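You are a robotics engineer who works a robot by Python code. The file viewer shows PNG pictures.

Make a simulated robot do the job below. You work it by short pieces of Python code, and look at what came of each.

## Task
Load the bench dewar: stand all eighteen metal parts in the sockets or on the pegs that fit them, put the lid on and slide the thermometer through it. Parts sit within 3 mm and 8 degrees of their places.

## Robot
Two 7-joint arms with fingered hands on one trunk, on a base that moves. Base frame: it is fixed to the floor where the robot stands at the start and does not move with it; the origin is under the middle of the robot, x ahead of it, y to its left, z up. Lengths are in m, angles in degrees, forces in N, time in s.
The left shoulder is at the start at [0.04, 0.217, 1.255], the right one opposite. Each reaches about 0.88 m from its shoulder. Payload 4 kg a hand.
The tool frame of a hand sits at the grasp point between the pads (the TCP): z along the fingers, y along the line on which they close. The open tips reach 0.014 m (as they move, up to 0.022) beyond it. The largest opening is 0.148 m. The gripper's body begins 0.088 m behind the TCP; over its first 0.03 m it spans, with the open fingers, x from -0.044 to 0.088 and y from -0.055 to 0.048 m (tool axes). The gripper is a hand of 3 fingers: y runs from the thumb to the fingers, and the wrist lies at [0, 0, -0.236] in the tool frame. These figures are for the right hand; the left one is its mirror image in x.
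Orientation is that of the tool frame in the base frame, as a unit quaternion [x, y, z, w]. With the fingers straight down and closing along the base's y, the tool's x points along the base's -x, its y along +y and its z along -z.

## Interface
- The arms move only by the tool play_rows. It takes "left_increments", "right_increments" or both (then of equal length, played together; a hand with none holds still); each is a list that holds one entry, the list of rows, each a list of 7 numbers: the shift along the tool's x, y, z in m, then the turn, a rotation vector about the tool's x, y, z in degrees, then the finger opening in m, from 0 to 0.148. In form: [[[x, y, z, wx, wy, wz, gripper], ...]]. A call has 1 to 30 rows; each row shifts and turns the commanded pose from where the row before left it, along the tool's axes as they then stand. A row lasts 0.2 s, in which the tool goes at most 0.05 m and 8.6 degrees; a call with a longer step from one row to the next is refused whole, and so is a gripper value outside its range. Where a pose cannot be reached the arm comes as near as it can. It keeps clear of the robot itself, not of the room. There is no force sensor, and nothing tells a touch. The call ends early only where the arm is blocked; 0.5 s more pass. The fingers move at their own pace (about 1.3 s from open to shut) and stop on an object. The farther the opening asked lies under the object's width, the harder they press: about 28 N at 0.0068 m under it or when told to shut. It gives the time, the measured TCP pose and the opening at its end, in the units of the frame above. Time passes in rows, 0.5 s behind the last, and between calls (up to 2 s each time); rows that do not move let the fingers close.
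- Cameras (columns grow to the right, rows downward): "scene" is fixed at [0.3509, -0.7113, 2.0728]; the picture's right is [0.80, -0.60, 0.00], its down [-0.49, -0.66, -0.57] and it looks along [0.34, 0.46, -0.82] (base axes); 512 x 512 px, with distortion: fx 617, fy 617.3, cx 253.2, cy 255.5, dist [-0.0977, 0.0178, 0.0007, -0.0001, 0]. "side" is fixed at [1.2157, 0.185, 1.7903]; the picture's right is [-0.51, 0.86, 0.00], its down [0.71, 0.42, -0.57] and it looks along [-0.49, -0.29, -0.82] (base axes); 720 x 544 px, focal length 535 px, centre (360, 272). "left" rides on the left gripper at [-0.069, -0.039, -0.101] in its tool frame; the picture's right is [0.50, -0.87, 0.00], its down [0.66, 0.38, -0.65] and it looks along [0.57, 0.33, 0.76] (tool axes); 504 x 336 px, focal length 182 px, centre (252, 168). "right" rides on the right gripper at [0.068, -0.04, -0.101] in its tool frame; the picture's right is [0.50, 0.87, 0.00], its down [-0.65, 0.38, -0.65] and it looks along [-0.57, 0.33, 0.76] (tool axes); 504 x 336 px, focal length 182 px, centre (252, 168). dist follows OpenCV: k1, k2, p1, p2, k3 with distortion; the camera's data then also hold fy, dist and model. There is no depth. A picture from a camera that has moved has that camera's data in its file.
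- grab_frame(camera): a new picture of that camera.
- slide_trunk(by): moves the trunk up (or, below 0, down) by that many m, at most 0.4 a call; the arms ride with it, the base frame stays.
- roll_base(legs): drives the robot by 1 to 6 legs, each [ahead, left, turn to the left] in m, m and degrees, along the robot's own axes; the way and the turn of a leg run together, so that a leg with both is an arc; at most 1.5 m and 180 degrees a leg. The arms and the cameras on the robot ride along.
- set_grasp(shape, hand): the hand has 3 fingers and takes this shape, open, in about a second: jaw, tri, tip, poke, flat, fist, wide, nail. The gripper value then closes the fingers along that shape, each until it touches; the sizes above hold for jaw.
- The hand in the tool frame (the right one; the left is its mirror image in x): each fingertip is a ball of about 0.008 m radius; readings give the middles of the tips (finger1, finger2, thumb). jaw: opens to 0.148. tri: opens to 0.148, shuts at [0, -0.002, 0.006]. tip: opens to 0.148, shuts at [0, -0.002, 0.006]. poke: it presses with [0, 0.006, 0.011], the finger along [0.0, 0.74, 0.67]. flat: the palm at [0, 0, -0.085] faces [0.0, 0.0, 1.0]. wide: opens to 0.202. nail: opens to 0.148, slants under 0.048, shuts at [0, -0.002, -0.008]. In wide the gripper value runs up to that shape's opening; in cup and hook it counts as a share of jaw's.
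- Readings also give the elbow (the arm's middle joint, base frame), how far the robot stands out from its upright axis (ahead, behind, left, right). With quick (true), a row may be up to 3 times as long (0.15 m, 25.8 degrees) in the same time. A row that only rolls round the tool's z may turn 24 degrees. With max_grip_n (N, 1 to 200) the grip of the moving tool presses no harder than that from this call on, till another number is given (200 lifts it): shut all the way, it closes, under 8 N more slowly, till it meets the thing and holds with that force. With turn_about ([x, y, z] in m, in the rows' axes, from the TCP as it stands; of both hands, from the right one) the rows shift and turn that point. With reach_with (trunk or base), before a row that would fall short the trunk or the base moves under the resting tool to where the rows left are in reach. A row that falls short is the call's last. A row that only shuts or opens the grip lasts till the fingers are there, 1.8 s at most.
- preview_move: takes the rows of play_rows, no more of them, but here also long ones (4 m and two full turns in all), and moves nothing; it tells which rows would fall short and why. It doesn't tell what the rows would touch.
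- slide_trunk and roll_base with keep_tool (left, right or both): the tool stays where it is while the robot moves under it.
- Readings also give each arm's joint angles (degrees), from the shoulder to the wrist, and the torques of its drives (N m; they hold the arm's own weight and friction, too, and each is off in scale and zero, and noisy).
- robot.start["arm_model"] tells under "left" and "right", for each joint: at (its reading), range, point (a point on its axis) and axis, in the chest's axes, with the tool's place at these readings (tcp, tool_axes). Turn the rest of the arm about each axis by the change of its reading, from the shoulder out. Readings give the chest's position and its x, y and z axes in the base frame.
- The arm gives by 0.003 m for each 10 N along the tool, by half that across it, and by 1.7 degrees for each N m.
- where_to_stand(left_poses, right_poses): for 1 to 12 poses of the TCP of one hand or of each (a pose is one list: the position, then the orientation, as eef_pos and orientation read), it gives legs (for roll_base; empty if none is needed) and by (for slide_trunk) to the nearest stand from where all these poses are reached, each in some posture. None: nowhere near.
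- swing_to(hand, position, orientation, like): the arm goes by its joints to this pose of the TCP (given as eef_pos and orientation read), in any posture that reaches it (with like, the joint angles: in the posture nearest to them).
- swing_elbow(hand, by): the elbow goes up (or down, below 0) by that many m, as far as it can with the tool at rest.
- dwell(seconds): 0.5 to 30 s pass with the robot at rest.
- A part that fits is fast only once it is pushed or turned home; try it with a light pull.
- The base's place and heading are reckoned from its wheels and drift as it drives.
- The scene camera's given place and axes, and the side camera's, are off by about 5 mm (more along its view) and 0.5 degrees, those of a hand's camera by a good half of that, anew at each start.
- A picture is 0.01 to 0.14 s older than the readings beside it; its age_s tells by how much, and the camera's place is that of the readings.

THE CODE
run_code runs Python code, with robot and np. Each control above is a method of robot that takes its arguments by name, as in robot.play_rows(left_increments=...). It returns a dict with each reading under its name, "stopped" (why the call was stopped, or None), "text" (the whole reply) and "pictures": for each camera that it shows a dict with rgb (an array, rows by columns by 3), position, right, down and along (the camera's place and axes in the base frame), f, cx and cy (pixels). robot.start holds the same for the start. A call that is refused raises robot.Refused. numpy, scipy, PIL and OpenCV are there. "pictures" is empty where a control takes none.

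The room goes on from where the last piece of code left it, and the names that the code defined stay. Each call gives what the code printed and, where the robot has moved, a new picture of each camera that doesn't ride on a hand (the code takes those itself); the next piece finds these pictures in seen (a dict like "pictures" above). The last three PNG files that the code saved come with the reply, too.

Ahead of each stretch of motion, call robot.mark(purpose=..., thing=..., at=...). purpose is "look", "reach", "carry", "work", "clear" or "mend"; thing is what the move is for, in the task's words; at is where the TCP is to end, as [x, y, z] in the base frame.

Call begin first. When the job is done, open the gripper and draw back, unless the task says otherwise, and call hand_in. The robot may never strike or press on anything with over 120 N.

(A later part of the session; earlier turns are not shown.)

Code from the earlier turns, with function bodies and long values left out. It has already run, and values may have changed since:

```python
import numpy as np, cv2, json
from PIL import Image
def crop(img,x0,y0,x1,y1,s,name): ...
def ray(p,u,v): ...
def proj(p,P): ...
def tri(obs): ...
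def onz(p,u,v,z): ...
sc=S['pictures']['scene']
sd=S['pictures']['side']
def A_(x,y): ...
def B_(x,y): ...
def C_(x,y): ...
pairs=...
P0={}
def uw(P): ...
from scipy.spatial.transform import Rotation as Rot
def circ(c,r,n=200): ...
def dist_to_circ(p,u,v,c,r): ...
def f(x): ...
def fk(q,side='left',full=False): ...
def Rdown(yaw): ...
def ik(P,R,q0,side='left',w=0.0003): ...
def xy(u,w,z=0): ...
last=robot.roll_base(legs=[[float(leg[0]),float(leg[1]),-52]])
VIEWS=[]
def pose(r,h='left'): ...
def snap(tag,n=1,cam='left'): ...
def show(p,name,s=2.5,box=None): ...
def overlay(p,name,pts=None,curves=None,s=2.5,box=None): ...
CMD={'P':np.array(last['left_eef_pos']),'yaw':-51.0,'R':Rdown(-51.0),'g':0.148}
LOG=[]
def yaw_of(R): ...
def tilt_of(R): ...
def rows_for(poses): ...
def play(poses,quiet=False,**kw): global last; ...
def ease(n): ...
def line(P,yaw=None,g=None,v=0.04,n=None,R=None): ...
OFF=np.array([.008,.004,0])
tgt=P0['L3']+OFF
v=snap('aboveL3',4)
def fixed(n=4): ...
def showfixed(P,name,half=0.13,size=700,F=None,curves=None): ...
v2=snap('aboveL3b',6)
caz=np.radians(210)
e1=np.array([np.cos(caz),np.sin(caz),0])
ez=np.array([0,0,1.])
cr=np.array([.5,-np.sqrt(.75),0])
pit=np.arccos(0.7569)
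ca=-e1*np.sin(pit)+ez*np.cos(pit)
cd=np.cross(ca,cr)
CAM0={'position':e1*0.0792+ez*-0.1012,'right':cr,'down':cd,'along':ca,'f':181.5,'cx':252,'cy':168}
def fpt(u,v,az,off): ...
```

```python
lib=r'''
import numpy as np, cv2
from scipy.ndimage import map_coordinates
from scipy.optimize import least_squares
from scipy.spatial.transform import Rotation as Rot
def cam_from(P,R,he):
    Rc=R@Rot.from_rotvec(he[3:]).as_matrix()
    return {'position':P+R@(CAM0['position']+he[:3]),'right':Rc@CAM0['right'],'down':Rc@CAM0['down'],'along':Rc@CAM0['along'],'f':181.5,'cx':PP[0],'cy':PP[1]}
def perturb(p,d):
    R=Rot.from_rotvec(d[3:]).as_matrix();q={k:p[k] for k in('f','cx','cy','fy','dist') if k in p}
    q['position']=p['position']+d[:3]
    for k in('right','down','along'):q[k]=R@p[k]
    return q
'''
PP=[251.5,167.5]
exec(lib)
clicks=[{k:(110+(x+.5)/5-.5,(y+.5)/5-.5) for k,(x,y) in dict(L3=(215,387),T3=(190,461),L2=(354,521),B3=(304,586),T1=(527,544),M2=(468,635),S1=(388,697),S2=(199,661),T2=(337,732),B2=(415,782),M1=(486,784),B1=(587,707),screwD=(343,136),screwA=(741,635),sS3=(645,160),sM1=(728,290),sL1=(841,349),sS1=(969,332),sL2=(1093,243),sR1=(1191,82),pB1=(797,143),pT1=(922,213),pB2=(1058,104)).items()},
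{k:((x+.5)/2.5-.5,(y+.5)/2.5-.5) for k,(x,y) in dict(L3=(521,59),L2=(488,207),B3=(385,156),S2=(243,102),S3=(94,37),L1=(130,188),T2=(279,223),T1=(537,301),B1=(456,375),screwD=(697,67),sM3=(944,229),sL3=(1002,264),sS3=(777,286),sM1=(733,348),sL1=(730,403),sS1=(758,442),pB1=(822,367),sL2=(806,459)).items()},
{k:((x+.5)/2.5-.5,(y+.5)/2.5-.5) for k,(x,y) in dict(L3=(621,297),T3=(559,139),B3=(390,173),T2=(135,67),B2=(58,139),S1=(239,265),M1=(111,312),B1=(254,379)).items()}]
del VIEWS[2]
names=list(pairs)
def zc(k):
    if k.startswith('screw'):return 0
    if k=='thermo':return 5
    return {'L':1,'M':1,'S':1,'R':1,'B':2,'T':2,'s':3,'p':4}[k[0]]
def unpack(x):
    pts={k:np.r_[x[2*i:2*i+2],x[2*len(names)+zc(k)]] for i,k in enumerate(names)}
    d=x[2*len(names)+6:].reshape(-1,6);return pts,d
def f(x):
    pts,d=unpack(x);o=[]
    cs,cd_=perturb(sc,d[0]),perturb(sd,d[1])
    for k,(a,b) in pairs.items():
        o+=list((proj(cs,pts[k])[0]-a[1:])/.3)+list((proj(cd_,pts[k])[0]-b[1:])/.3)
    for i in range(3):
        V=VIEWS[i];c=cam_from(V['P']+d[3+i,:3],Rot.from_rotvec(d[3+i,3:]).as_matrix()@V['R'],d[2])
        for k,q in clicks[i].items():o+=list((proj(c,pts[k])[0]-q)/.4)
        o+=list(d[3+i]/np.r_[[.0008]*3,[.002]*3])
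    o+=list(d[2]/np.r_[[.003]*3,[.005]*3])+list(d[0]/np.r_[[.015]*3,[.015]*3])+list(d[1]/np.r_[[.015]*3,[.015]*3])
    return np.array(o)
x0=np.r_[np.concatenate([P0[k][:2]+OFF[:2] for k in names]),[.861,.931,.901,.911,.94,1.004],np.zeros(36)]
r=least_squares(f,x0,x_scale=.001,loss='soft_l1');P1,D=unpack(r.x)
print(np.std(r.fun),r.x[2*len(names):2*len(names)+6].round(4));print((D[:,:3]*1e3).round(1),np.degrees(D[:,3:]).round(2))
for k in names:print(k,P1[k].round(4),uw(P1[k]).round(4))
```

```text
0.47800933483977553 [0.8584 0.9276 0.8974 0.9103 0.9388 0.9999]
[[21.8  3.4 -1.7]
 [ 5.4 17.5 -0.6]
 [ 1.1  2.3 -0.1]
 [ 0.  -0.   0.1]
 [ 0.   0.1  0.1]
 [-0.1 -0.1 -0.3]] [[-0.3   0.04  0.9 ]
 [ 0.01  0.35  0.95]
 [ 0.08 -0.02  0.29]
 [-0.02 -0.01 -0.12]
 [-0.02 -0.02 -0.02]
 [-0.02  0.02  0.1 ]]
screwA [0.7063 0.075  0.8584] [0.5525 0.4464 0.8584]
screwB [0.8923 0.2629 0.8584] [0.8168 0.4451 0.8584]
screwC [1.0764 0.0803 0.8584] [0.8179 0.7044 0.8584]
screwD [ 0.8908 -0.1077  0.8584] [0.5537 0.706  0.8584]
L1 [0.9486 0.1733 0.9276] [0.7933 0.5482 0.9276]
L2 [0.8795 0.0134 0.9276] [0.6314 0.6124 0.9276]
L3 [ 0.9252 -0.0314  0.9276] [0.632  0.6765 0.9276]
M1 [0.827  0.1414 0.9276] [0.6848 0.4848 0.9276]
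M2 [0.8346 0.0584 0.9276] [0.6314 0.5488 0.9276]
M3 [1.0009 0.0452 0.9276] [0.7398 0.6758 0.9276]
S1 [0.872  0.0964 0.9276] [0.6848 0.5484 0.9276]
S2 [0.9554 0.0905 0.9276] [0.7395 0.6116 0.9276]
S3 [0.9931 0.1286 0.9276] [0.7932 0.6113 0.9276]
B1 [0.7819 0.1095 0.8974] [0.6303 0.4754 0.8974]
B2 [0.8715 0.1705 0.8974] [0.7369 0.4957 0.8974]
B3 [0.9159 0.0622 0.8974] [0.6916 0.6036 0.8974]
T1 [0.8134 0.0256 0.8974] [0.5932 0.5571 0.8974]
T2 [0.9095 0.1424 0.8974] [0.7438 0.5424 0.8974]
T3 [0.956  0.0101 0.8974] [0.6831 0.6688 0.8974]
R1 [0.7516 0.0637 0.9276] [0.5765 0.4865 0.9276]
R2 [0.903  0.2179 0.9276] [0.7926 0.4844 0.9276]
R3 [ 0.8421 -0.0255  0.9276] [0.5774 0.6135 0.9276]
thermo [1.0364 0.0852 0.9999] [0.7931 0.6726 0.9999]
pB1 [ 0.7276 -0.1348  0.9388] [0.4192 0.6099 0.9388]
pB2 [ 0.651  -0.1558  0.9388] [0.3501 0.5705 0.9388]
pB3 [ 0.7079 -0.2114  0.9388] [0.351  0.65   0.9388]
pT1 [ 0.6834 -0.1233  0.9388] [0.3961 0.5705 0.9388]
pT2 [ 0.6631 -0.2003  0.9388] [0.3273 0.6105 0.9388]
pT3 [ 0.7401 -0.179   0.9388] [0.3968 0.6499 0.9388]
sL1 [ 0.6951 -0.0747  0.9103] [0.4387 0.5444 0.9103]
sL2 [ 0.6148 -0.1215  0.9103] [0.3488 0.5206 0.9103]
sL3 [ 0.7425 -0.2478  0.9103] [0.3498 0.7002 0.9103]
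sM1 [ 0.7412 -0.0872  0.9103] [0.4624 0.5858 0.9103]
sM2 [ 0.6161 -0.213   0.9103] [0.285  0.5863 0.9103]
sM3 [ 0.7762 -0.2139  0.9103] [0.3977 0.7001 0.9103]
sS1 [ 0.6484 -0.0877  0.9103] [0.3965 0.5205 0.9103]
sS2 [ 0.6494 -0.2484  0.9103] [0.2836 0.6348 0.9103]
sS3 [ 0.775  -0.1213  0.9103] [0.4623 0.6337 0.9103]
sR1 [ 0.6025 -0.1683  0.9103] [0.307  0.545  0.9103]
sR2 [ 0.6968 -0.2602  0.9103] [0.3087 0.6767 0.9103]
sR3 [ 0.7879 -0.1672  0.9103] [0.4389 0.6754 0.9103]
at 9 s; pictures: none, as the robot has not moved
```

```python
lib2=r'''
def gray(p):
    if 'gray' not in p:
        im=np.clip(p.get('rgbf',p['rgb']).astype(np.float32),0,255)/255
        p['gray']=(im@np.array([.45,.45,.1],np.float32))
    return p['gray']
def objxy(k,A):
    if k in SOCK:
        a=A['dew_a']+np.radians(SOCK[k]);r=A['ring_s'] if k[0]=='s' else A['ring_p']
        return np.array([A['dew_x']+r*np.cos(a),A['dew_y']+r*np.sin(a)]),a
    if k=='dew':return np.array([A['dew_x'],A['dew_y']]),0.
    return np.array([A[k+'_x'],A[k+'_y']]),A.get(k+'_a',0.)
def feat_pts(F,A,loc):
    c,a=objxy(F['o'],A);l=loc*[A[F['d'][0]],A[F['d'][-1]]];ca,sa=np.cos(a),np.sin(a)
    return np.stack([c[0]+ca*l[:,0]-sa*l[:,1],c[1]+sa*l[:,0]+ca*l[:,1],np.full(len(l),A[F['z']])],1)
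def feat_loc(F,n):
    if len(F['d'])==1:
        t=np.linspace(0,2*np.pi,n,endpoint=False);l=np.stack([np.cos(t),np.sin(t)],1);return l,np.stack([-l[:,1],l[:,0]],1),l
    t=np.linspace(-.65,.65,max(n//4,2));o=np.ones_like(t);z=0*t
    l=np.vstack([np.c_[o,t],np.c_[-o,t],np.c_[t,o],np.c_[t,-o]]);nr=np.vstack([np.c_[o,z],np.c_[-o,z],np.c_[z,o],np.c_[z,-o]])
    return l,np.stack([-nr[:,1],nr[:,0]],1),nr
def finger_caps(g):
    # (r,z) of base, PIP, DIP, tip for opening g
    rt=g/2+.008
    pip=np.interp(g,[0,.04,.098,.148],[.048,.057,.068,.068]);dip=np.interp(g,[0,.04,.098,.148],[.025,.042,.068,.078])
    return [(.038,-.092,.012),(pip,-.042,.011),(dip,-.010,.0095),(rt,.006,.0085)]
def finger_balls(P,R,g,n=5):
    c=np.array(finger_caps(g));o=[]
    for az in np.radians([30,150,270]):
        for i in range(3):
            for t in np.linspace(0,1,n+(3 if i==0 else 0),endpoint=(i==2)):
                r,z,b=c[i]*(1-t)+c[i+1]*t;o.append(np.r_[P+R@[r*np.cos(az),r*np.sin(az),z],b])
    return np.array(o)
def solids(A,where):
    o=[]
    for k in PARTS:
        w=where[k]
        if w=='hand':continue
        r=A['r'+k[0]] if k[0]!='R' else .0115
        if w=='tray':o.append((k,*objxy(k,A)[0],r,.858,A['z_bush' if k[0] in'BT' else 'z_rod']))
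        else:o.append((k,*objxy(w,A)[0],r,.9,ZIN[k[0]]))
    for k in SOCK:
        if k[0]=='p':o.append((k,*objxy(k,A)[0],A['r'+k[:2]],.9,A['z_peg']))
    if where.get('thermo','tray')=='tray':
        o.append(('thermo',A['thermo_x'],A['thermo_y'],.02,.985,1.0));o.append(('thermo',A['thermo_x'],A['thermo_y'],.01,.86,.985))
    return o
def visible(p,c,X,own,A):
    C=c['position'];D=C-X;ok=np.ones(len(X),bool);mg=1.5*np.linalg.norm(D,axis=1)/c['f']
    for k,x,y,r,z0,z1 in solids(A,p['where']):
        if k==own:continue
        t0=np.clip((z0-X[:,2])/D[:,2],0,1);t1=np.clip((z1+.001-X[:,2])/D[:,2],0,1)
        e=X[:,:2]-[x,y];t=np.clip(-(e*D[:,:2]).sum(1)/((D[:,:2]**2).sum(1)+1e-12),t0,t1)
        ok&=~((np.linalg.norm(e+t[:,None]*D[:,:2],axis=1)<r+mg)&(t1>0))
    if own!='dew':
        cc=np.array([A['dew_x'],A['dew_y']]);t=np.clip((A['z_rim']-X[:,2])/D[:,2],0,1)
        r0=np.linalg.norm(X[:,:2]-cc,axis=1);r1=np.linalg.norm(X[:,:2]+t[:,None]*D[:,:2]-cc,axis=1)
        ok&=np.where(r0<.14,r1<A['rim_i']-mg,r1>A['rim_o']+mg)
    if 'P' in p:
        B=finger_balls(p['P'],p['R'],p['grip'])
        if p.get('held'):
            r,L=p['held'];B=np.vstack([B]+[np.r_[p['P']+p['R']@[0,0,z],r+.001] for z in np.arange(-.006,L-.004,.004)])
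        Dn=D/np.linalg.norm(D,axis=1)[:,None]
        for b in B:
            e=b[:3]-X;ok&=np.linalg.norm(np.cross(e,Dn),axis=1)>b[3]+.002
    return ok
def profile_peaks(G,q,n,kind,rng,thr=0.025):
    s=np.arange(-rng-1.5,rng+1.51,.25);tt=np.stack([-n[:,1],n[:,0]],1)
    pr=0
    for o in(-.6,0,.6):
        S_=q[:,None,:]+s[None,:,None]*n[:,None,:]+o*tt[:,None,:]
        pr=pr+map_coordinates(G,[S_[...,1],S_[...,0]],order=3,prefilter=False,mode='nearest')/3
    if kind==0:r=pr[:,6:-6]-.5*(pr[:,:-12]+pr[:,12:])
    else:
        r=(pr[:,4:-8]-pr[:,8:-4])
        r=np.abs(r) if kind==2 else r*kind
    s=s[6:-6];i=np.argmax(r*(1-.25*(s/rng)**2),1);ok=(i>0)&(i<len(s)-1);i=np.clip(i,1,len(s)-2);j=np.arange(len(q))
    for _ in range(2):
        i=np.clip(i+np.where(r[j,i+1]>r[j,i],1,np.where(r[j,i-1]>r[j,i],-1,0)),1,len(s)-2)
    a,b,c=r[j,i-1],r[j,i],r[j,i+1];den=a-2*b+c
    ok&=(b>thr)&(den<0)&(b>=a)&(b>=c)
    return s[i]+.25*.5*(a-c)/np.where(den<0,den,-1),b,ok
def spl(p):
    if 'spl' not in p:
        from scipy.ndimage import spline_filter
        p['spl']=spline_filter(gray(p),3)
    return p['spl']
def measure(p,c,A,rng=2.,feats=None):
    G=spl(p);H,W=G.shape;out=[];wh=p['where'];filled={w for w in wh.values()}
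    for F in feats or FEATS:
        k=F['o']
        if k in wh and wh[k]!='tray':continue
        if k[0]=='p' and k in filled:continue
        if k in p.get('skip',()):continue
        if 'dist' in c or c['f']>300:
            if F.get('handonly'):continue
        cen=np.r_[objxy(k,A)[0],A[F['z']]];dep=(cen-c['position'])@c['along']
        if dep<.04:continue
        n=int(np.clip(2*np.pi*A[F['d'][0]]/dep*c['f']/2,12,100 if k=='dew' else 48))
        loc,tg,nr=feat_loc(F,n);X=feat_pts(F,A,loc);m=(X-c['position'])@c['along']>.04
        q=proj(c,X);t=proj(c,feat_pts(F,A,loc+.01*tg))-q;t/=np.linalg.norm(t,axis=1)[:,None];nn=np.stack([-t[:,1],t[:,0]],1)
        nn*=np.sign(((proj(c,feat_pts(F,A,loc+.01*nr))-q)*nn).sum(1))[:,None]
        m&=(q[:,0]>4)&(q[:,0]<W-5)&(q[:,1]>4)&(q[:,1]<H-5)
        if 'P' in p:m&=q[:,1]<255
        if m.sum()<3:continue
        m&=visible(p,c,X,k,A)
        if m.sum()<3:continue
        s,b,ok=profile_peaks(G,q[m],nn[m],F['k'],rng,F.get('thr',.03))
        if ok.sum()<3:continue
        out.append(dict(F=F,loc=loc[m][ok],q=(q[m]+s[:,None]*nn[m])[ok],n=nn[m][ok],w=np.clip(b[ok]/.15,.3,1)*F.get('w',1)))
    return out
def resid(M,c,A,bias):
    if not M:return np.zeros(0)
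    X=np.vstack([feat_pts(m['F'],A,m['loc']) for m in M]);q=proj(c,X)
    Q=np.vstack([m['q'] for m in M]);N=np.vstack([m['n'] for m in M]);w=np.concatenate([m['w'] for m in M]);kk=np.concatenate([np.full(len(m['w']),m['F']['k'] if m['F']['k']!=2 else 0) for m in M])
    return (((q-Q)*N).sum(1)+bias*kk)*w
def curves(A,where=None):
    return [feat_pts(F,A,feat_loc(F,240 if F['o']=='dew' else 40)[0]) for F in FEATS if not(where and where.get(F['o'],'tray')!='tray')]
'''
exec(lib2)
PARTS=[a+b for a in'LMSRBT' for b in'123']
SOCK=dict(sR3=0,sS3=30,sM1=60,sL1=90,sS1=120,sL2=150,sR1=180,sM2=210,sS2=240,sR2=270,sL3=300,sM3=330,pB1=45,pT1=105,pB2=165,pT2=225,pB3=285,pT3=345)
ZIN=dict(L=.955,M=.955,S=.955,R=.955,B=.955,T=.955)
WHERE={k:'tray' for k in PARTS};WHERE['thermo']='tray'
A=dict(dew_x=.6955,dew_y=-.1675,dew_a=np.radians(.2),ring_s=.0928,ring_p=.046,z_rod=.9276,z_bush=.8974,z_sock=.9103,z_peg=.9388,z_rim=.962,rim_i=.134,rim_o=.150,
 rL=.0125,rM=.0095,rS=.007,rB=.0145,iB=.010,rT=.011,iT=.006,rsL=.0155,rsM=.0125,rsS=.0095,rpB=.008,rpT=.0045,sRa=.009,sRb=.013,Ra=.010,Rb=.006,thermo_x=1.0364,thermo_y=.0852)
for k in PARTS:
    A[k+'_x'],A[k+'_y']=P1[k][:2]
    if k[0]=='R':A[k+'_a']=np.radians(46)
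FEATS=[]
for k in PARTS:
    if k[0] in'LMS':FEATS.append(dict(o=k,d=['r'+k[0]],z='z_rod',k=1))
    if k[0] in'BT':FEATS+= [dict(o=k,d=['r'+k[0]],z='z_bush',k=1),dict(o=k,d=['i'+k[0]],z='z_bush',k=-1)]
for k in SOCK:
    if k[0]=='p':FEATS.append(dict(o=k,d=['r'+k[:2]],z='z_peg',k=1))
    elif k[1]=='R':FEATS.append(dict(o=k,d=['sRa','sRb'],z='z_sock',k=0))
    else:FEATS.append(dict(o=k,d=['r'+k[:2]],z='z_sock',k=0))
FEATS+=[dict(o='dew',d=['rim_i'],z='z_rim',k=-1,w=.5)]
HE=D[2].copy();DS={'scene':D[0].copy(),'side':D[1].copy()}
FX={'scene':dict(sc),'side':dict(sd)}
for p in list(FX.values())+VIEWS:p['where']=dict(WHERE)
for i,V in enumerate(VIEWS):V['d']=D[3+i].copy()
def vcam(V,he=None,d=None):
    d=V['d'] if d is None else d
    return cam_from(V['P']+d[:3],Rot.from_rotvec(d[3:]).as_matrix()@V['R'],HE if he is None else he)
def ov(V,name,c=None,**kw):
    p=dict(c or vcam(V));p['rgb']=V['rgb']
    if 'rgbf' in V:p['rgbf']=V['rgbf']
    cs=[C[(C-p['position'])@p['along']>.03] for C in curves(A,V['where'])]+kw.pop('extra',[])
    return overlay(p,name,curves=[C for C in cs if len(C)],**kw)
ov(VIEWS[0],'a.png',s=5,box=(110,0,380,190));ov(VIEWS[1],'b.png',s=3.5,box=(20,0,440,220))
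ov(FX['side'],'c.png',c=perturb(sd,DS['side']),s=7,box=(260,190,420,320))
```

```text
at 9 s; pictures: a.png, b.png, c.png
```

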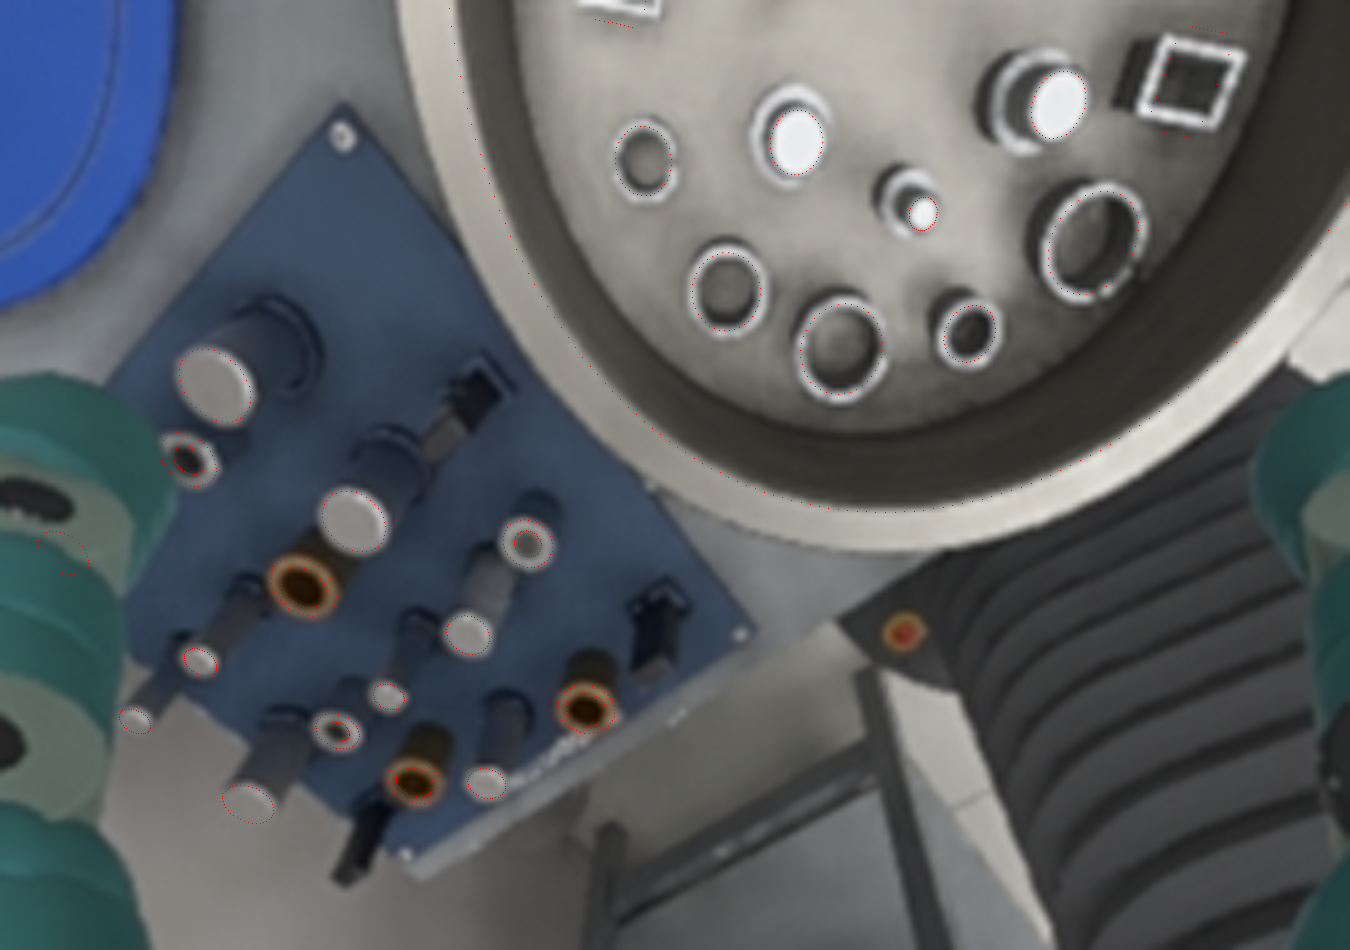

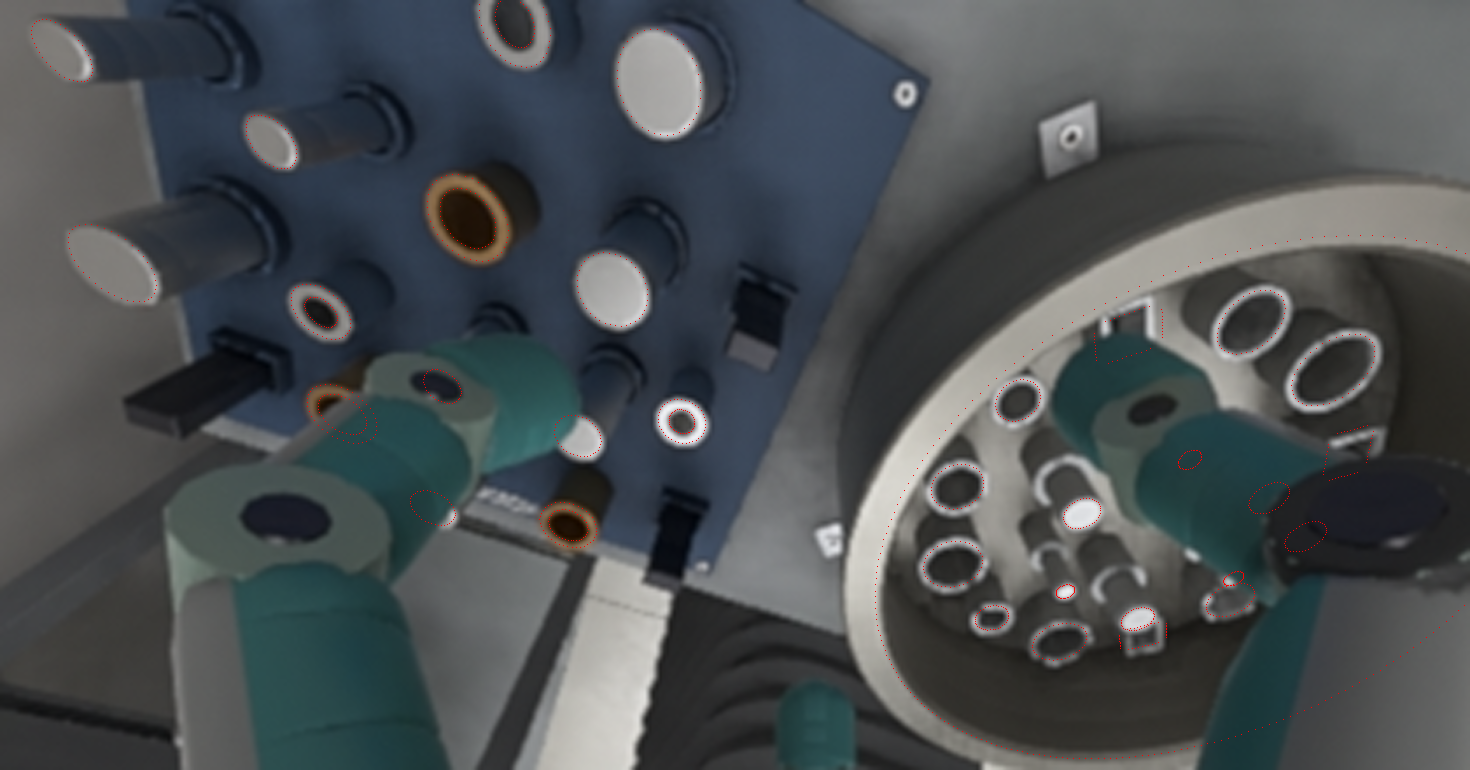

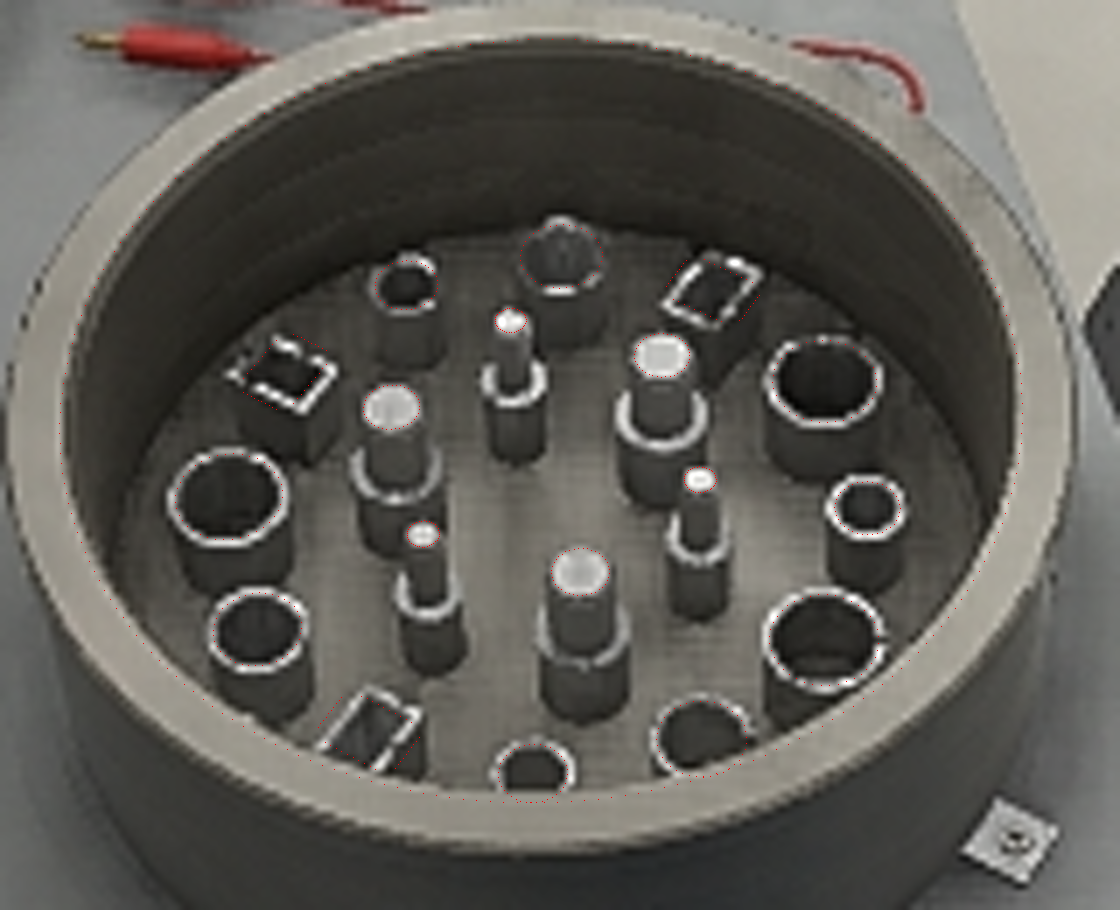

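```python
A['sRa'],A['sRb']=.0125,.009;A['z_rim']=.959;A['rim_i']=.133
BIAS={'hand':0.,'scene':0.,'side':0.}
lib3=r'''
from scipy.sparse import lil_matrix
def BA(views,keys,iters=3,rng=2.,fixed=True,verbose=True):
    global HE
    for it in range(iters):
        ent=[(V,vcam(V),'hand') for V in views]
        if fixed:ent+=[(FX[c],perturb(FX[c],DS[c]),c) for c in('scene','side')]
        Ms=[measure(p,c,A,rng if it==0 else 1.5) for p,c,_ in ent]
        nk=len(keys);a0=np.array([A[k] for k in keys])
        x0=np.r_[a0,HE,np.concatenate([V['d'] for V in views]),DS['scene'],DS['side'],[BIAS[c] for c in('hand','scene','side')]]
        nv=len(views)
        def parts(x):
            B=dict(A);B.update(zip(keys,x[:nk]));return B,x[nk:nk+6],x[nk+6:-3].reshape(-1,6),x[-3:]
        def fv(x,i):
            B,he,d,b=parts(x);p,_,t=ent[i]
            c=vcam(p,he,d[i]) if t=='hand' else perturb(p,d[i])
            return resid(Ms[i],c,B,b[['hand','scene','side'].index(t)])/(.25 if t=='hand' else .35)
        sig=np.r_[np.full(nk,.01),[.003]*3,[.005]*3,np.tile(np.r_[[.0008]*3,[.002]*3],nv),[.03]*12,[.3]*3];mu=np.r_[a0,np.zeros(len(x0)-nk)]
        x=x0.copy()
        for gn in range(3):
            H=np.diag(1/sig**2);gv=(x-mu)/sig**2;rs=[]
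            for i in range(len(ent)):
                r0=fv(x,i);rs.append(r0)
                if not len(r0):continue
                used={m['F']['o'] for m in Ms[i]}
                idx=[j for j,k in enumerate(keys) if not(k[:2] in PARTS and k[2]=='_' and k[:2] not in used)]+list(range(nk,nk+6))+list(range(nk+6+6*i,nk+12+6*i))+[len(x)-3,len(x)-2,len(x)-1]
                J=np.zeros((len(r0),len(idx)))
                for a,j in enumerate(idx):
                    y=x.copy();y[j]+=1e-6;J[:,a]=(fv(y,i)-r0)/1e-6
                w=1/(1+(r0/1.5)**2)*.3
                H[np.ix_(idx,idx)]+=J.T@(J*w[:,None]);gv[idx]+=J.T@(w*r0)
            x-=np.linalg.solve(H,gv)
        B,he,d,b=parts(x);A.update(B);HE=he.copy()
        for i,V in enumerate(views):V['d']=d[i].copy()
        if fixed:DS['scene'],DS['side']=d[nv].copy(),d[nv+1].copy()
        BIAS.update(zip(('hand','scene','side'),b))
    sdv=np.sqrt(np.diag(np.linalg.inv(H)))
    if verbose:
        print('res',[(len(r),round(float(np.median(np.abs(r))*1.48),2)) for r in rs if len(r)])
        print('HE',(HE[:3]*1e3).round(2),np.degrees(HE[3:]).round(2),'sd',(sdv[nk:nk+3]*1e3).round(2),np.degrees(sdv[nk+3:nk+6]).round(2),'bias',np.round(b,2))
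        print({k:round(float(A[k])*1e3,2) for k in keys})
    return dict(zip(keys,sdv))
'''
exec(lib3)
KEYS=[k for k in A if k not in('thermo_x','thermo_y','rim_o','Ra','Rb') and not k.startswith('R')]
import time;t=time.time()
sdv=BA(VIEWS,KEYS,rng=2.5);print(time.time()-t)
for V in VIEWS:print((V['d'][:3]*1e3).round(2),np.degrees(V['d'][3:]).round(2))
print({k:round(v*1e3,2) for k,v in sdv.items()})
ov(VIEWS[2],'a.png',s=4,box=(0,0,330,200));ov(VIEWS[1],'b.png',s=3.5,box=(20,0,440,220))
```

```text
res [(459, 0.47), (610, 0.48), (526, 0.61), (681, 0.3), (767, 0.33)]
HE [ 0.81  2.45 -0.01] [ 0.11 -0.1   0.12] sd [0.97 1.03 2.5 ] [0.08 0.08 0.23] bias [0.56 0.25 0.22]
{'dew_x': 696.18, 'dew_y': -168.19, 'dew_a': 8.91, 'ring_s': 92.59, 'ring_p': 45.79, 'z_rod': 928.35, 'z_bush': 898.77, 'z_sock': 910.84, 'z_peg': 938.93, 'z_rim': 964.77, 'rim_i': 132.79, 'rL': 12.48, 'rM': 9.41, 'rS': 6.54, 'rB': 14.28, 'iB': 11.11, 'rT': 10.88, 'iT': 7.15, 'rsL': 16.12, 'rsM': 13.17, 'rsS': 10.08, 'rpB': 7.4, 'rpT': 3.3, 'sRa': 12.44, 'sRb': 8.53, 'L1_x': 947.2, 'L1_y': 172.96, 'L2_x': 879.44, 'L2_y': 13.14, 'L3_x': 925.05, 'L3_y': -31.44, 'M1_x': 826.22, 'M1_y': 140.85, 'M2_x': 834.05, 'M2_y': 57.83, 'M3_x': 1000.49, 'M3_y': 45.11, 'S1_x': 871.67, 'S1_y': 96.22, 'S2_x': 955.0, 'S2_y': 89.98, 'S3_x': 992.74, 'S3_y': 128.2, 'B1_x': 781.38, 'B1_y': 108.53, 'B2_x': 870.76, 'B2_y': 169.79, 'B3_x': 915.54, 'B3_y': 61.8, 'T1_x': 813.52, 'T1_y': 24.93, 'T2_x': 909.12, 'T2_y': 141.84, 'T3_x': 955.94, 'T3_y': 10.1}
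7.025162220001221
[0.13 0.05 0.2 ] [-0.04 -0.04 -0.04]
[-0.02 -0.06  0.06] [-0.02  0.   -0.02]
[-0.13 -0.   -0.26] [-0.04  0.    0.05]
{'dew_x': np.float64(1.19), 'dew_y': np.float64(1.25), 'dew_a': np.float64(4.16), 'ring_s': np.float64(0.44), 'ring_p': np.float64(0.24), 'z_rod': np.float64(2.65), 'z_bush': np.float64(2.71), 'z_sock': np.float64(2.68), 'z_peg': np.float64(2.64), 'z_rim': np.float64(2.6), 'rim_i': np.float64(0.64), 'rL': np.float64(0.09), 'rM': np.float64(0.11), 'rS': np.float64(0.08), 'rB': np.float64(0.09), 'iB': np.float64(0.08), 'rT': np.float64(0.08), 'iT': np.float64(0.07), 'rsL': np.float64(0.1), 'rsM': np.float64(0.1), 'rsS': np.float64(0.1), 'rpB': np.float64(0.11), 'rpT': np.float64(0.13), 'sRa': np.float64(0.17), 'sRb': np.float64(0.11), 'L1_x': np.float64(1.11), 'L1_y': np.float64(1.16), 'L2_x': np.float64(0.73), 'L2_y': np.float64(0.73), 'L3_x': np.float64(0.86), 'L3_y': np.float64(0.83), 'M1_x': np.float64(0.87), 'M1_y': np.float64(0.94), 'M2_x': np.float64(0.73), 'M2_y': np.float64(0.76), 'M3_x': np.float64(1.13), 'M3_y': np.float64(1.05), 'S1_x': np.float64(0.8), 'S1_y': np.float64(0.82), 'S2_x': np.float64(0.97), 'S2_y': np.float64(0.94), 'S3_x': np.float64(1.16), 'S3_y': np.float64(1.13), 'B1_x': np.float64(0.82), 'B1_y': np.float64(0.87), 'B2_x': np.float64(0.95), 'B2_y': np.float64(1.05), 'B3_x': np.float64(0.83), 'B3_y': np.float64(0.81), 'T1_x': np.float64(0.7), 'T1_y': np.float64(0.71), 'T2_x': np.float64(0.94), 'T2_y': np.float64(0.99), 'T3_x': np.float64(0.93), 'T3_y': np.float64(0.86)}
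at 9 s; pictures: a.png, b.png
```

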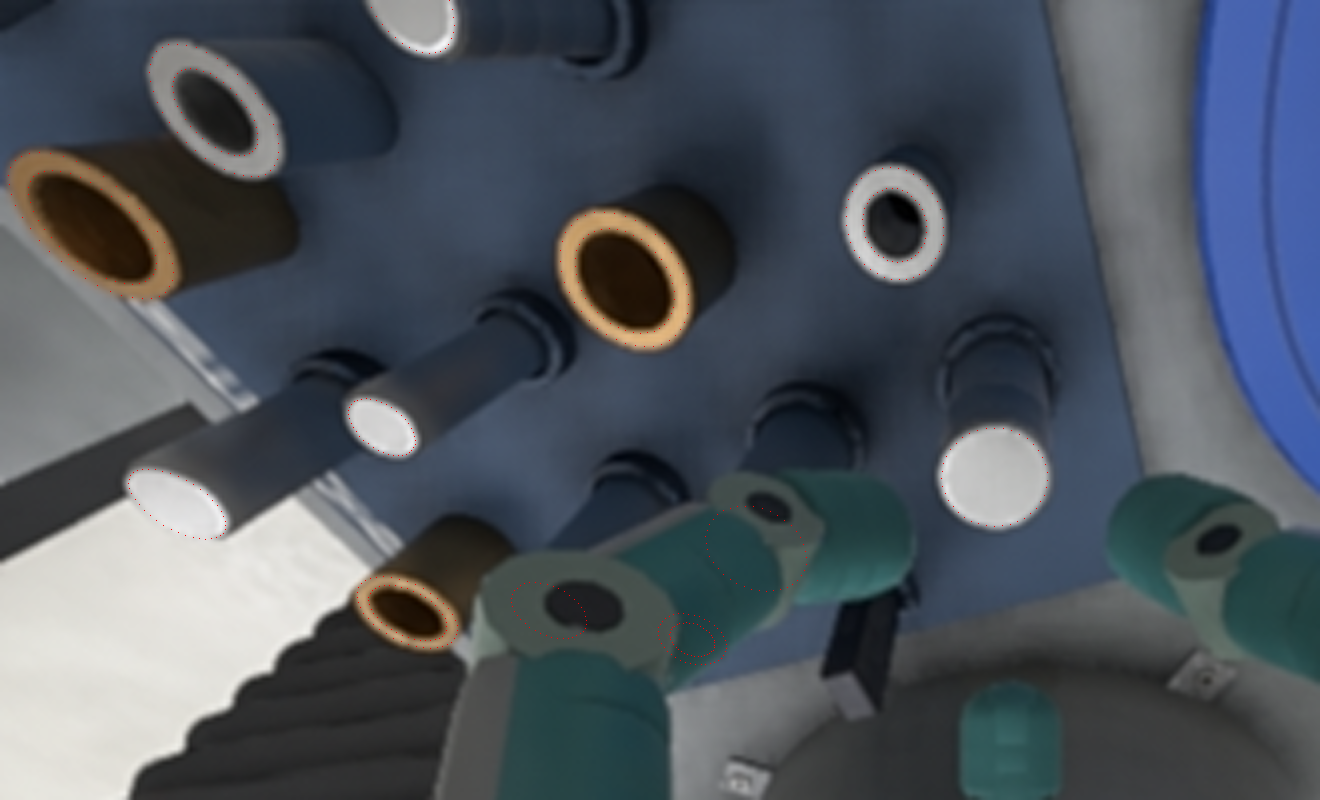

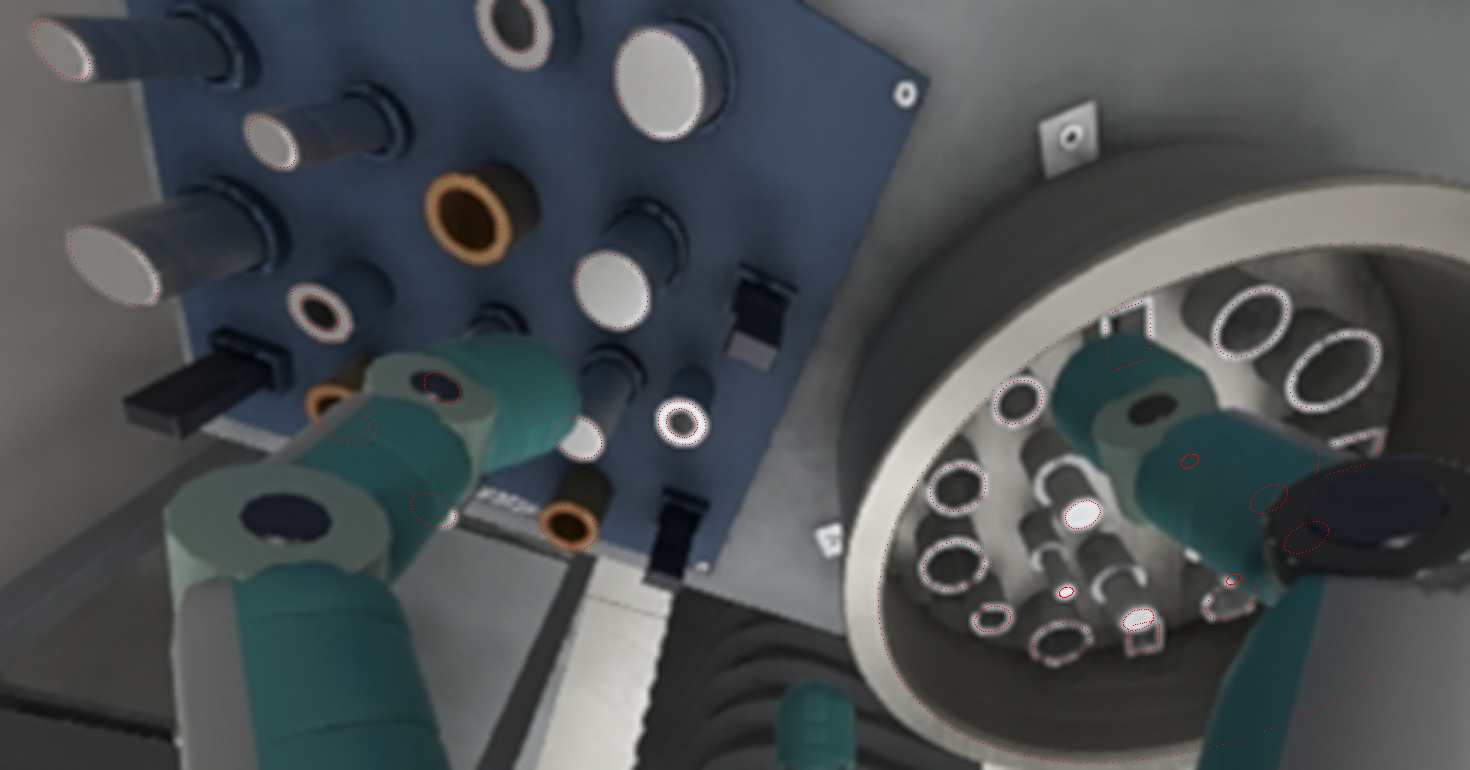

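```python
def ballsil(c,X,r,n=60):
    d=X-c['position'];L=np.linalg.norm(d);d/=L;a=np.cross(d,[0.1,0.2,1]);a/=np.linalg.norm(a);b=np.cross(d,a);t=np.linspace(0,2*np.pi,n)
    return X+r/np.sqrt(1-(r/L)**2)*(np.cos(t)[:,None]*a+np.sin(t)[:,None]*b)
def nomtips(g):return np.array([[(g/2+.008)*np.cos(a),(g/2+.008)*np.sin(a),.006] for a in np.radians([150,30,270])])
ims=[]
for V,box in[(VIEWS[2],(190,105,314,215)),(VIEWS[1],(150,85,370,230))]:
    c=cam_from(np.zeros(3),np.eye(3),HE);c['rgb']=V['rgb'];c['rgbf']=np.clip(V['rgbf']*1.6,0,255)
    ims.append(overlay(c,'ab'[len(ims)]+'.png',curves=[ballsil(c,X,.008,100) for X in nomtips(V['grip'])],s=9 if not ims else 6,box=box))
def clearance(P,yaw,g,own,where=None,detail=False):
    where=where or WHERE
    B=finger_balls(np.array(P),Rdown(yaw),g);R=Rdown(yaw)
    B=np.vstack([B,np.r_[P+R@CAM0['position'],.018],np.r_[P+R@[0,0,-.125],.042]])
    best=(1,None)
    for k,x,y,r,z0,z1 in solids(A,where):
        if k in own:continue
        dr=np.linalg.norm(B[:,:2]-[x,y],axis=1)-r;dz=B[:,2]-z1
        d=(np.hypot(np.maximum(dr,0),np.maximum(dz,0))-B[:,3]).min()
        if d<best[0]:best=(d,k)
    rr=np.linalg.norm(B[:,:2]-[A['dew_x'],A['dew_y']],axis=1)
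    dr=np.maximum(np.maximum(A['rim_i']-rr,rr-.15),0);d=(np.hypot(dr,np.maximum(B[:,2]-A['z_rim'],0))-B[:,3]).min()
    if d<best[0]:best=(d,'wall')
    return best
for yaw in range(0,121,10):
    print(yaw,clearance(np.r_[objxy('L3',A)[0],.923],yaw,.036,['L3']),clearance(np.r_[objxy('sL2',A)[0],.945],yaw,.032,['L3']))
```

```text
0 (np.float64(0.0054353081075530895), 'L2') (np.float64(-0.0098), 'wall')
10 (np.float64(0.010325239332150177), 'L2') (np.float64(-0.0098), 'wall')
20 (np.float64(0.015092920377874006), 'T3') (np.float64(-0.0098), 'wall')
30 (np.float64(0.015257144104450015), 'T3') (np.float64(-0.007727485163988742), 'wall')
40 (np.float64(0.016417518724922132), 'T3') (np.float64(-0.006425791255799977), 'wall')
50 (np.float64(0.01851350189979698), 'T3') (np.float64(-0.0033287013202365776), 'wall')
60 (np.float64(0.021398901592797875), 'T3') (np.float64(0.001151634898673379), 'wall')
70 (np.float64(0.0173500809684225), 'L2') (np.float64(-0.002921443510489761), 'wall')
80 (np.float64(0.011081952007981006), 'L2') (np.float64(-0.006205662659229122), 'wall')
90 (np.float64(0.005975883378291016), 'L2') (np.float64(-0.007462578102550129), 'wall')
100 (np.float64(0.0029294017419202074), 'L2') (np.float64(-0.00967742147980091), 'wall')
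110 (np.float64(0.0027296714575168815), 'L2') (np.float64(-0.0098), 'wall')
120 (np.float64(0.00543530810755307), 'L2') (np.float64(-0.0098), 'wall')
at 9 s; pictures: a.png, b.png
```

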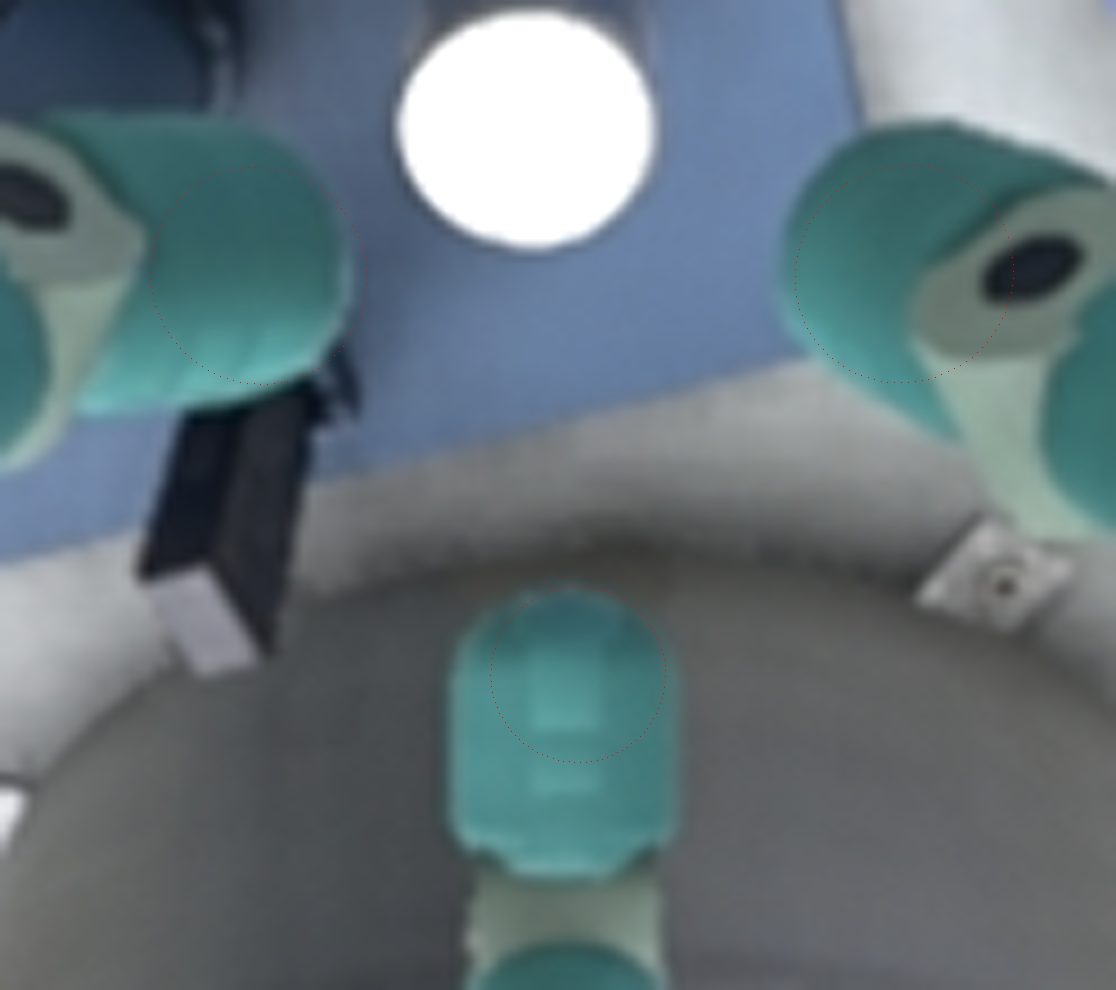

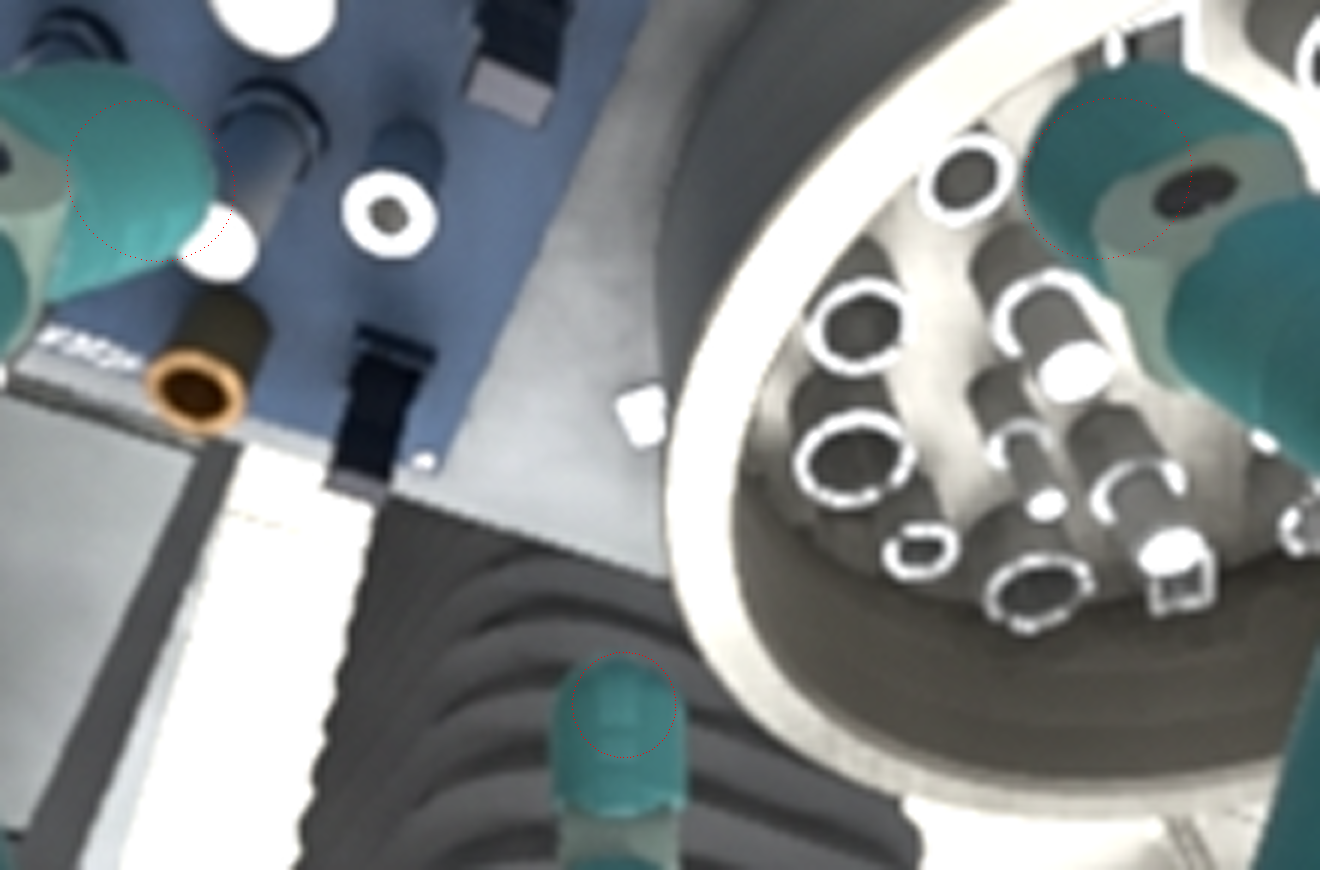

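```python
lib3=lib3.replace("            x-=np.linalg.solve(H,gv)","""            def fh(y):
                c=cam_from(np.zeros(3),np.eye(3),y);return np.array([(proj(c,[.028*np.cos(np.pi/6),.014,.003])[0,0]-252.4)/.25])
            h0=fh(x[nk:nk+6]);Jh=np.array([(fh(x[nk:nk+6]+1e-6*e)-h0)/1e-6 for e in np.eye(6)]).T
            H[nk:nk+6,nk:nk+6]+=Jh.T@Jh;gv[nk:nk+6]+=Jh.T@h0
            x-=np.linalg.solve(H,gv)""")
exec(lib3)
sdv=BA(VIEWS,KEYS,iters=2,rng=1.5)
lib4=r'''
def locate(V,rngs=(3.5,2,1.5),verbose=True):
    V.setdefault('d',np.zeros(6));sig=np.r_[[.001]*3,[.003]*3]
    for rg in rngs:
        M=measure(V,vcam(V),A,rg)
        f=lambda d:np.r_[resid(M,vcam(V,d=d),A,BIAS['hand'])/.25*.55,d/sig]
        r=least_squares(f,V['d'],loss='cauchy',f_scale=1.,x_scale=.001);V['d']=r.x
    V['cov']=np.linalg.inv(r.jac.T@r.jac)
    V['Pt']=V['P']+V['d'][:3];V['Rt']=Rot.from_rotvec(V['d'][3:]).as_matrix()@V['R']
    if verbose:print(V['tag'],'pts',len(r.fun)-6,'res',round(float(np.median(np.abs(r.fun[:-6]))*1.48/.55*.25),2) if len(r.fun)>6 else None,'d',(V['d'][:3]*1e3).round(1),np.degrees(V['d'][3:]).round(2),'sd',(np.sqrt(np.diag(V['cov']))[:3]*1e3).round(2),'true',V['Pt'].round(4),'true-cmd',((V['Pt']-V['cmdP'])*1e3).round(1),np.degrees(Rot.from_matrix(V['Rt']@V['cmdR'].T).as_rotvec()).round(2),'tilt',tilt_of(V['Rt']).round(2))
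    return V
def look(tag,n=4,held=None,**kw):
    V=snap(tag,n);V['where']=dict(WHERE);V['held']=held;V['cmdP']=CMD['P'].copy();V['cmdR']=CMD['R'].copy();V.update(kw)
    return locate(V)
def corrected(V,P,R):
    # command that should bring the true TCP to P,R given the offset seen in view V
    return np.array(P)-(V['Pt']-V['cmdP']),V['cmdR']@V['Rt'].T@R
'''
exec(lib4)
for V,l in zip(VIEWS[1:],LOG):V['cmdP'],V['cmdR']=l[0],l[1];locate(V)
V=VIEWS[2]
Pc,Rc=corrected(V,np.r_[objxy('L3',A)[0],A['z_rod']-.003],Rdown(60))
print(Pc)
ps=line(Pc,R=Rc,v=.02)
ps=[(np.r_[CMD['P'][:2]+(Pc[:2]-CMD['P'][:2])*min(1,(i+1)/2),p[2]],R,g) for i,(p,R,g) in enumerate(ps)]
play(ps)
V=look('atL3');ov(V,'a.png',s=4,box=(90,0,420,230))
```

```text
res [(461, 0.48), (609, 0.48), (522, 0.61), (681, 0.3), (767, 0.33)]
HE [ 1.1   1.27 -0.14] [ 0.1  -0.12  0.16] sd [0.94 0.55 2.5 ] [0.08 0.08 0.23] bias [0.56 0.25 0.22]
{'dew_x': 695.51, 'dew_y': -169.18, 'dew_a': 8.02, 'ring_s': 92.87, 'ring_p': 45.93, 'z_rod': 927.7, 'z_bush': 898.03, 'z_sock': 910.11, 'z_peg': 938.29, 'z_rim': 964.21, 'rim_i': 133.18, 'rL': 12.52, 'rM': 9.44, 'rS': 6.56, 'rB': 14.32, 'iB': 11.14, 'rT': 10.91, 'iT': 7.18, 'rsL': 16.17, 'rsM': 13.21, 'rsS': 10.11, 'rpB': 7.42, 'rpT': 3.31, 'sRa': 12.47, 'sRb': 8.55, 'L1_x': 947.58, 'L1_y': 172.8, 'L2_x': 879.47, 'L2_y': 12.53, 'L3_x': 925.19, 'L3_y': -32.23, 'M1_x': 826.2, 'M1_y': 140.68, 'M2_x': 833.98, 'M2_y': 57.4, 'M3_x': 1000.92, 'M3_y': 44.5, 'S1_x': 871.75, 'S1_y': 95.88, 'S2_x': 955.33, 'S2_y': 89.55, 'S3_x': 993.23, 'S3_y': 127.86, 'B1_x': 781.2, 'B1_y': 108.3, 'B2_x': 870.9, 'B2_y': 169.69, 'B3_x': 915.74, 'B3_y': 61.32, 'T1_x': 813.37, 'T1_y': 24.42, 'T2_x': 909.36, 'T2_y': 141.61, 'T3_x': 956.21, 'T3_y': 9.42}
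mid pts 608 res 0.12 d [0.1 0.2 0. ] [-0.02  0.01 -0.03] sd [0.16 0.14 0.09] true [ 0.8463 -0.0523  1.0713] true-cmd [1.3 0.7 1.3] [-0.15  0.23 -0.16] tilt [-0.23 -0.15]
aboveL3b pts 523 res 0.15 d [-0.6  0.1 -0.5] [-0.06 -0.    0.04] sd [0.07 0.07 0.13] true [ 0.9274 -0.0356  0.9866] true-cmd [ 0.3 -0.1  1.6] [-0.08  0.51 -0.06] tilt [-0.51 -0.08]
[ 0.92491112 -0.03211632  0.92309962]
n 5 stopped None P [ 0.9249 -0.0319  0.9249] err mm [-0.   0.2  1.8] rot [ 0.05  0.05 -0.22] grip 0.0398 q [68.8, 49.7, -72.3, 87.5, -139.7, 110.1, 21.0]
atL3 pts 345 res 0.17 d [-0.1 -0.7  0.1] [-0.45  0.17  0.12] sd [0.08 0.06 0.18] true [ 0.9248 -0.0326  0.925 ] true-cmd [-0.1 -0.5  1.9] [-0.4   0.23 -0.09] tilt [ 0.28 -0.32]
at 10 s; pictures: scene, side, a.png
```

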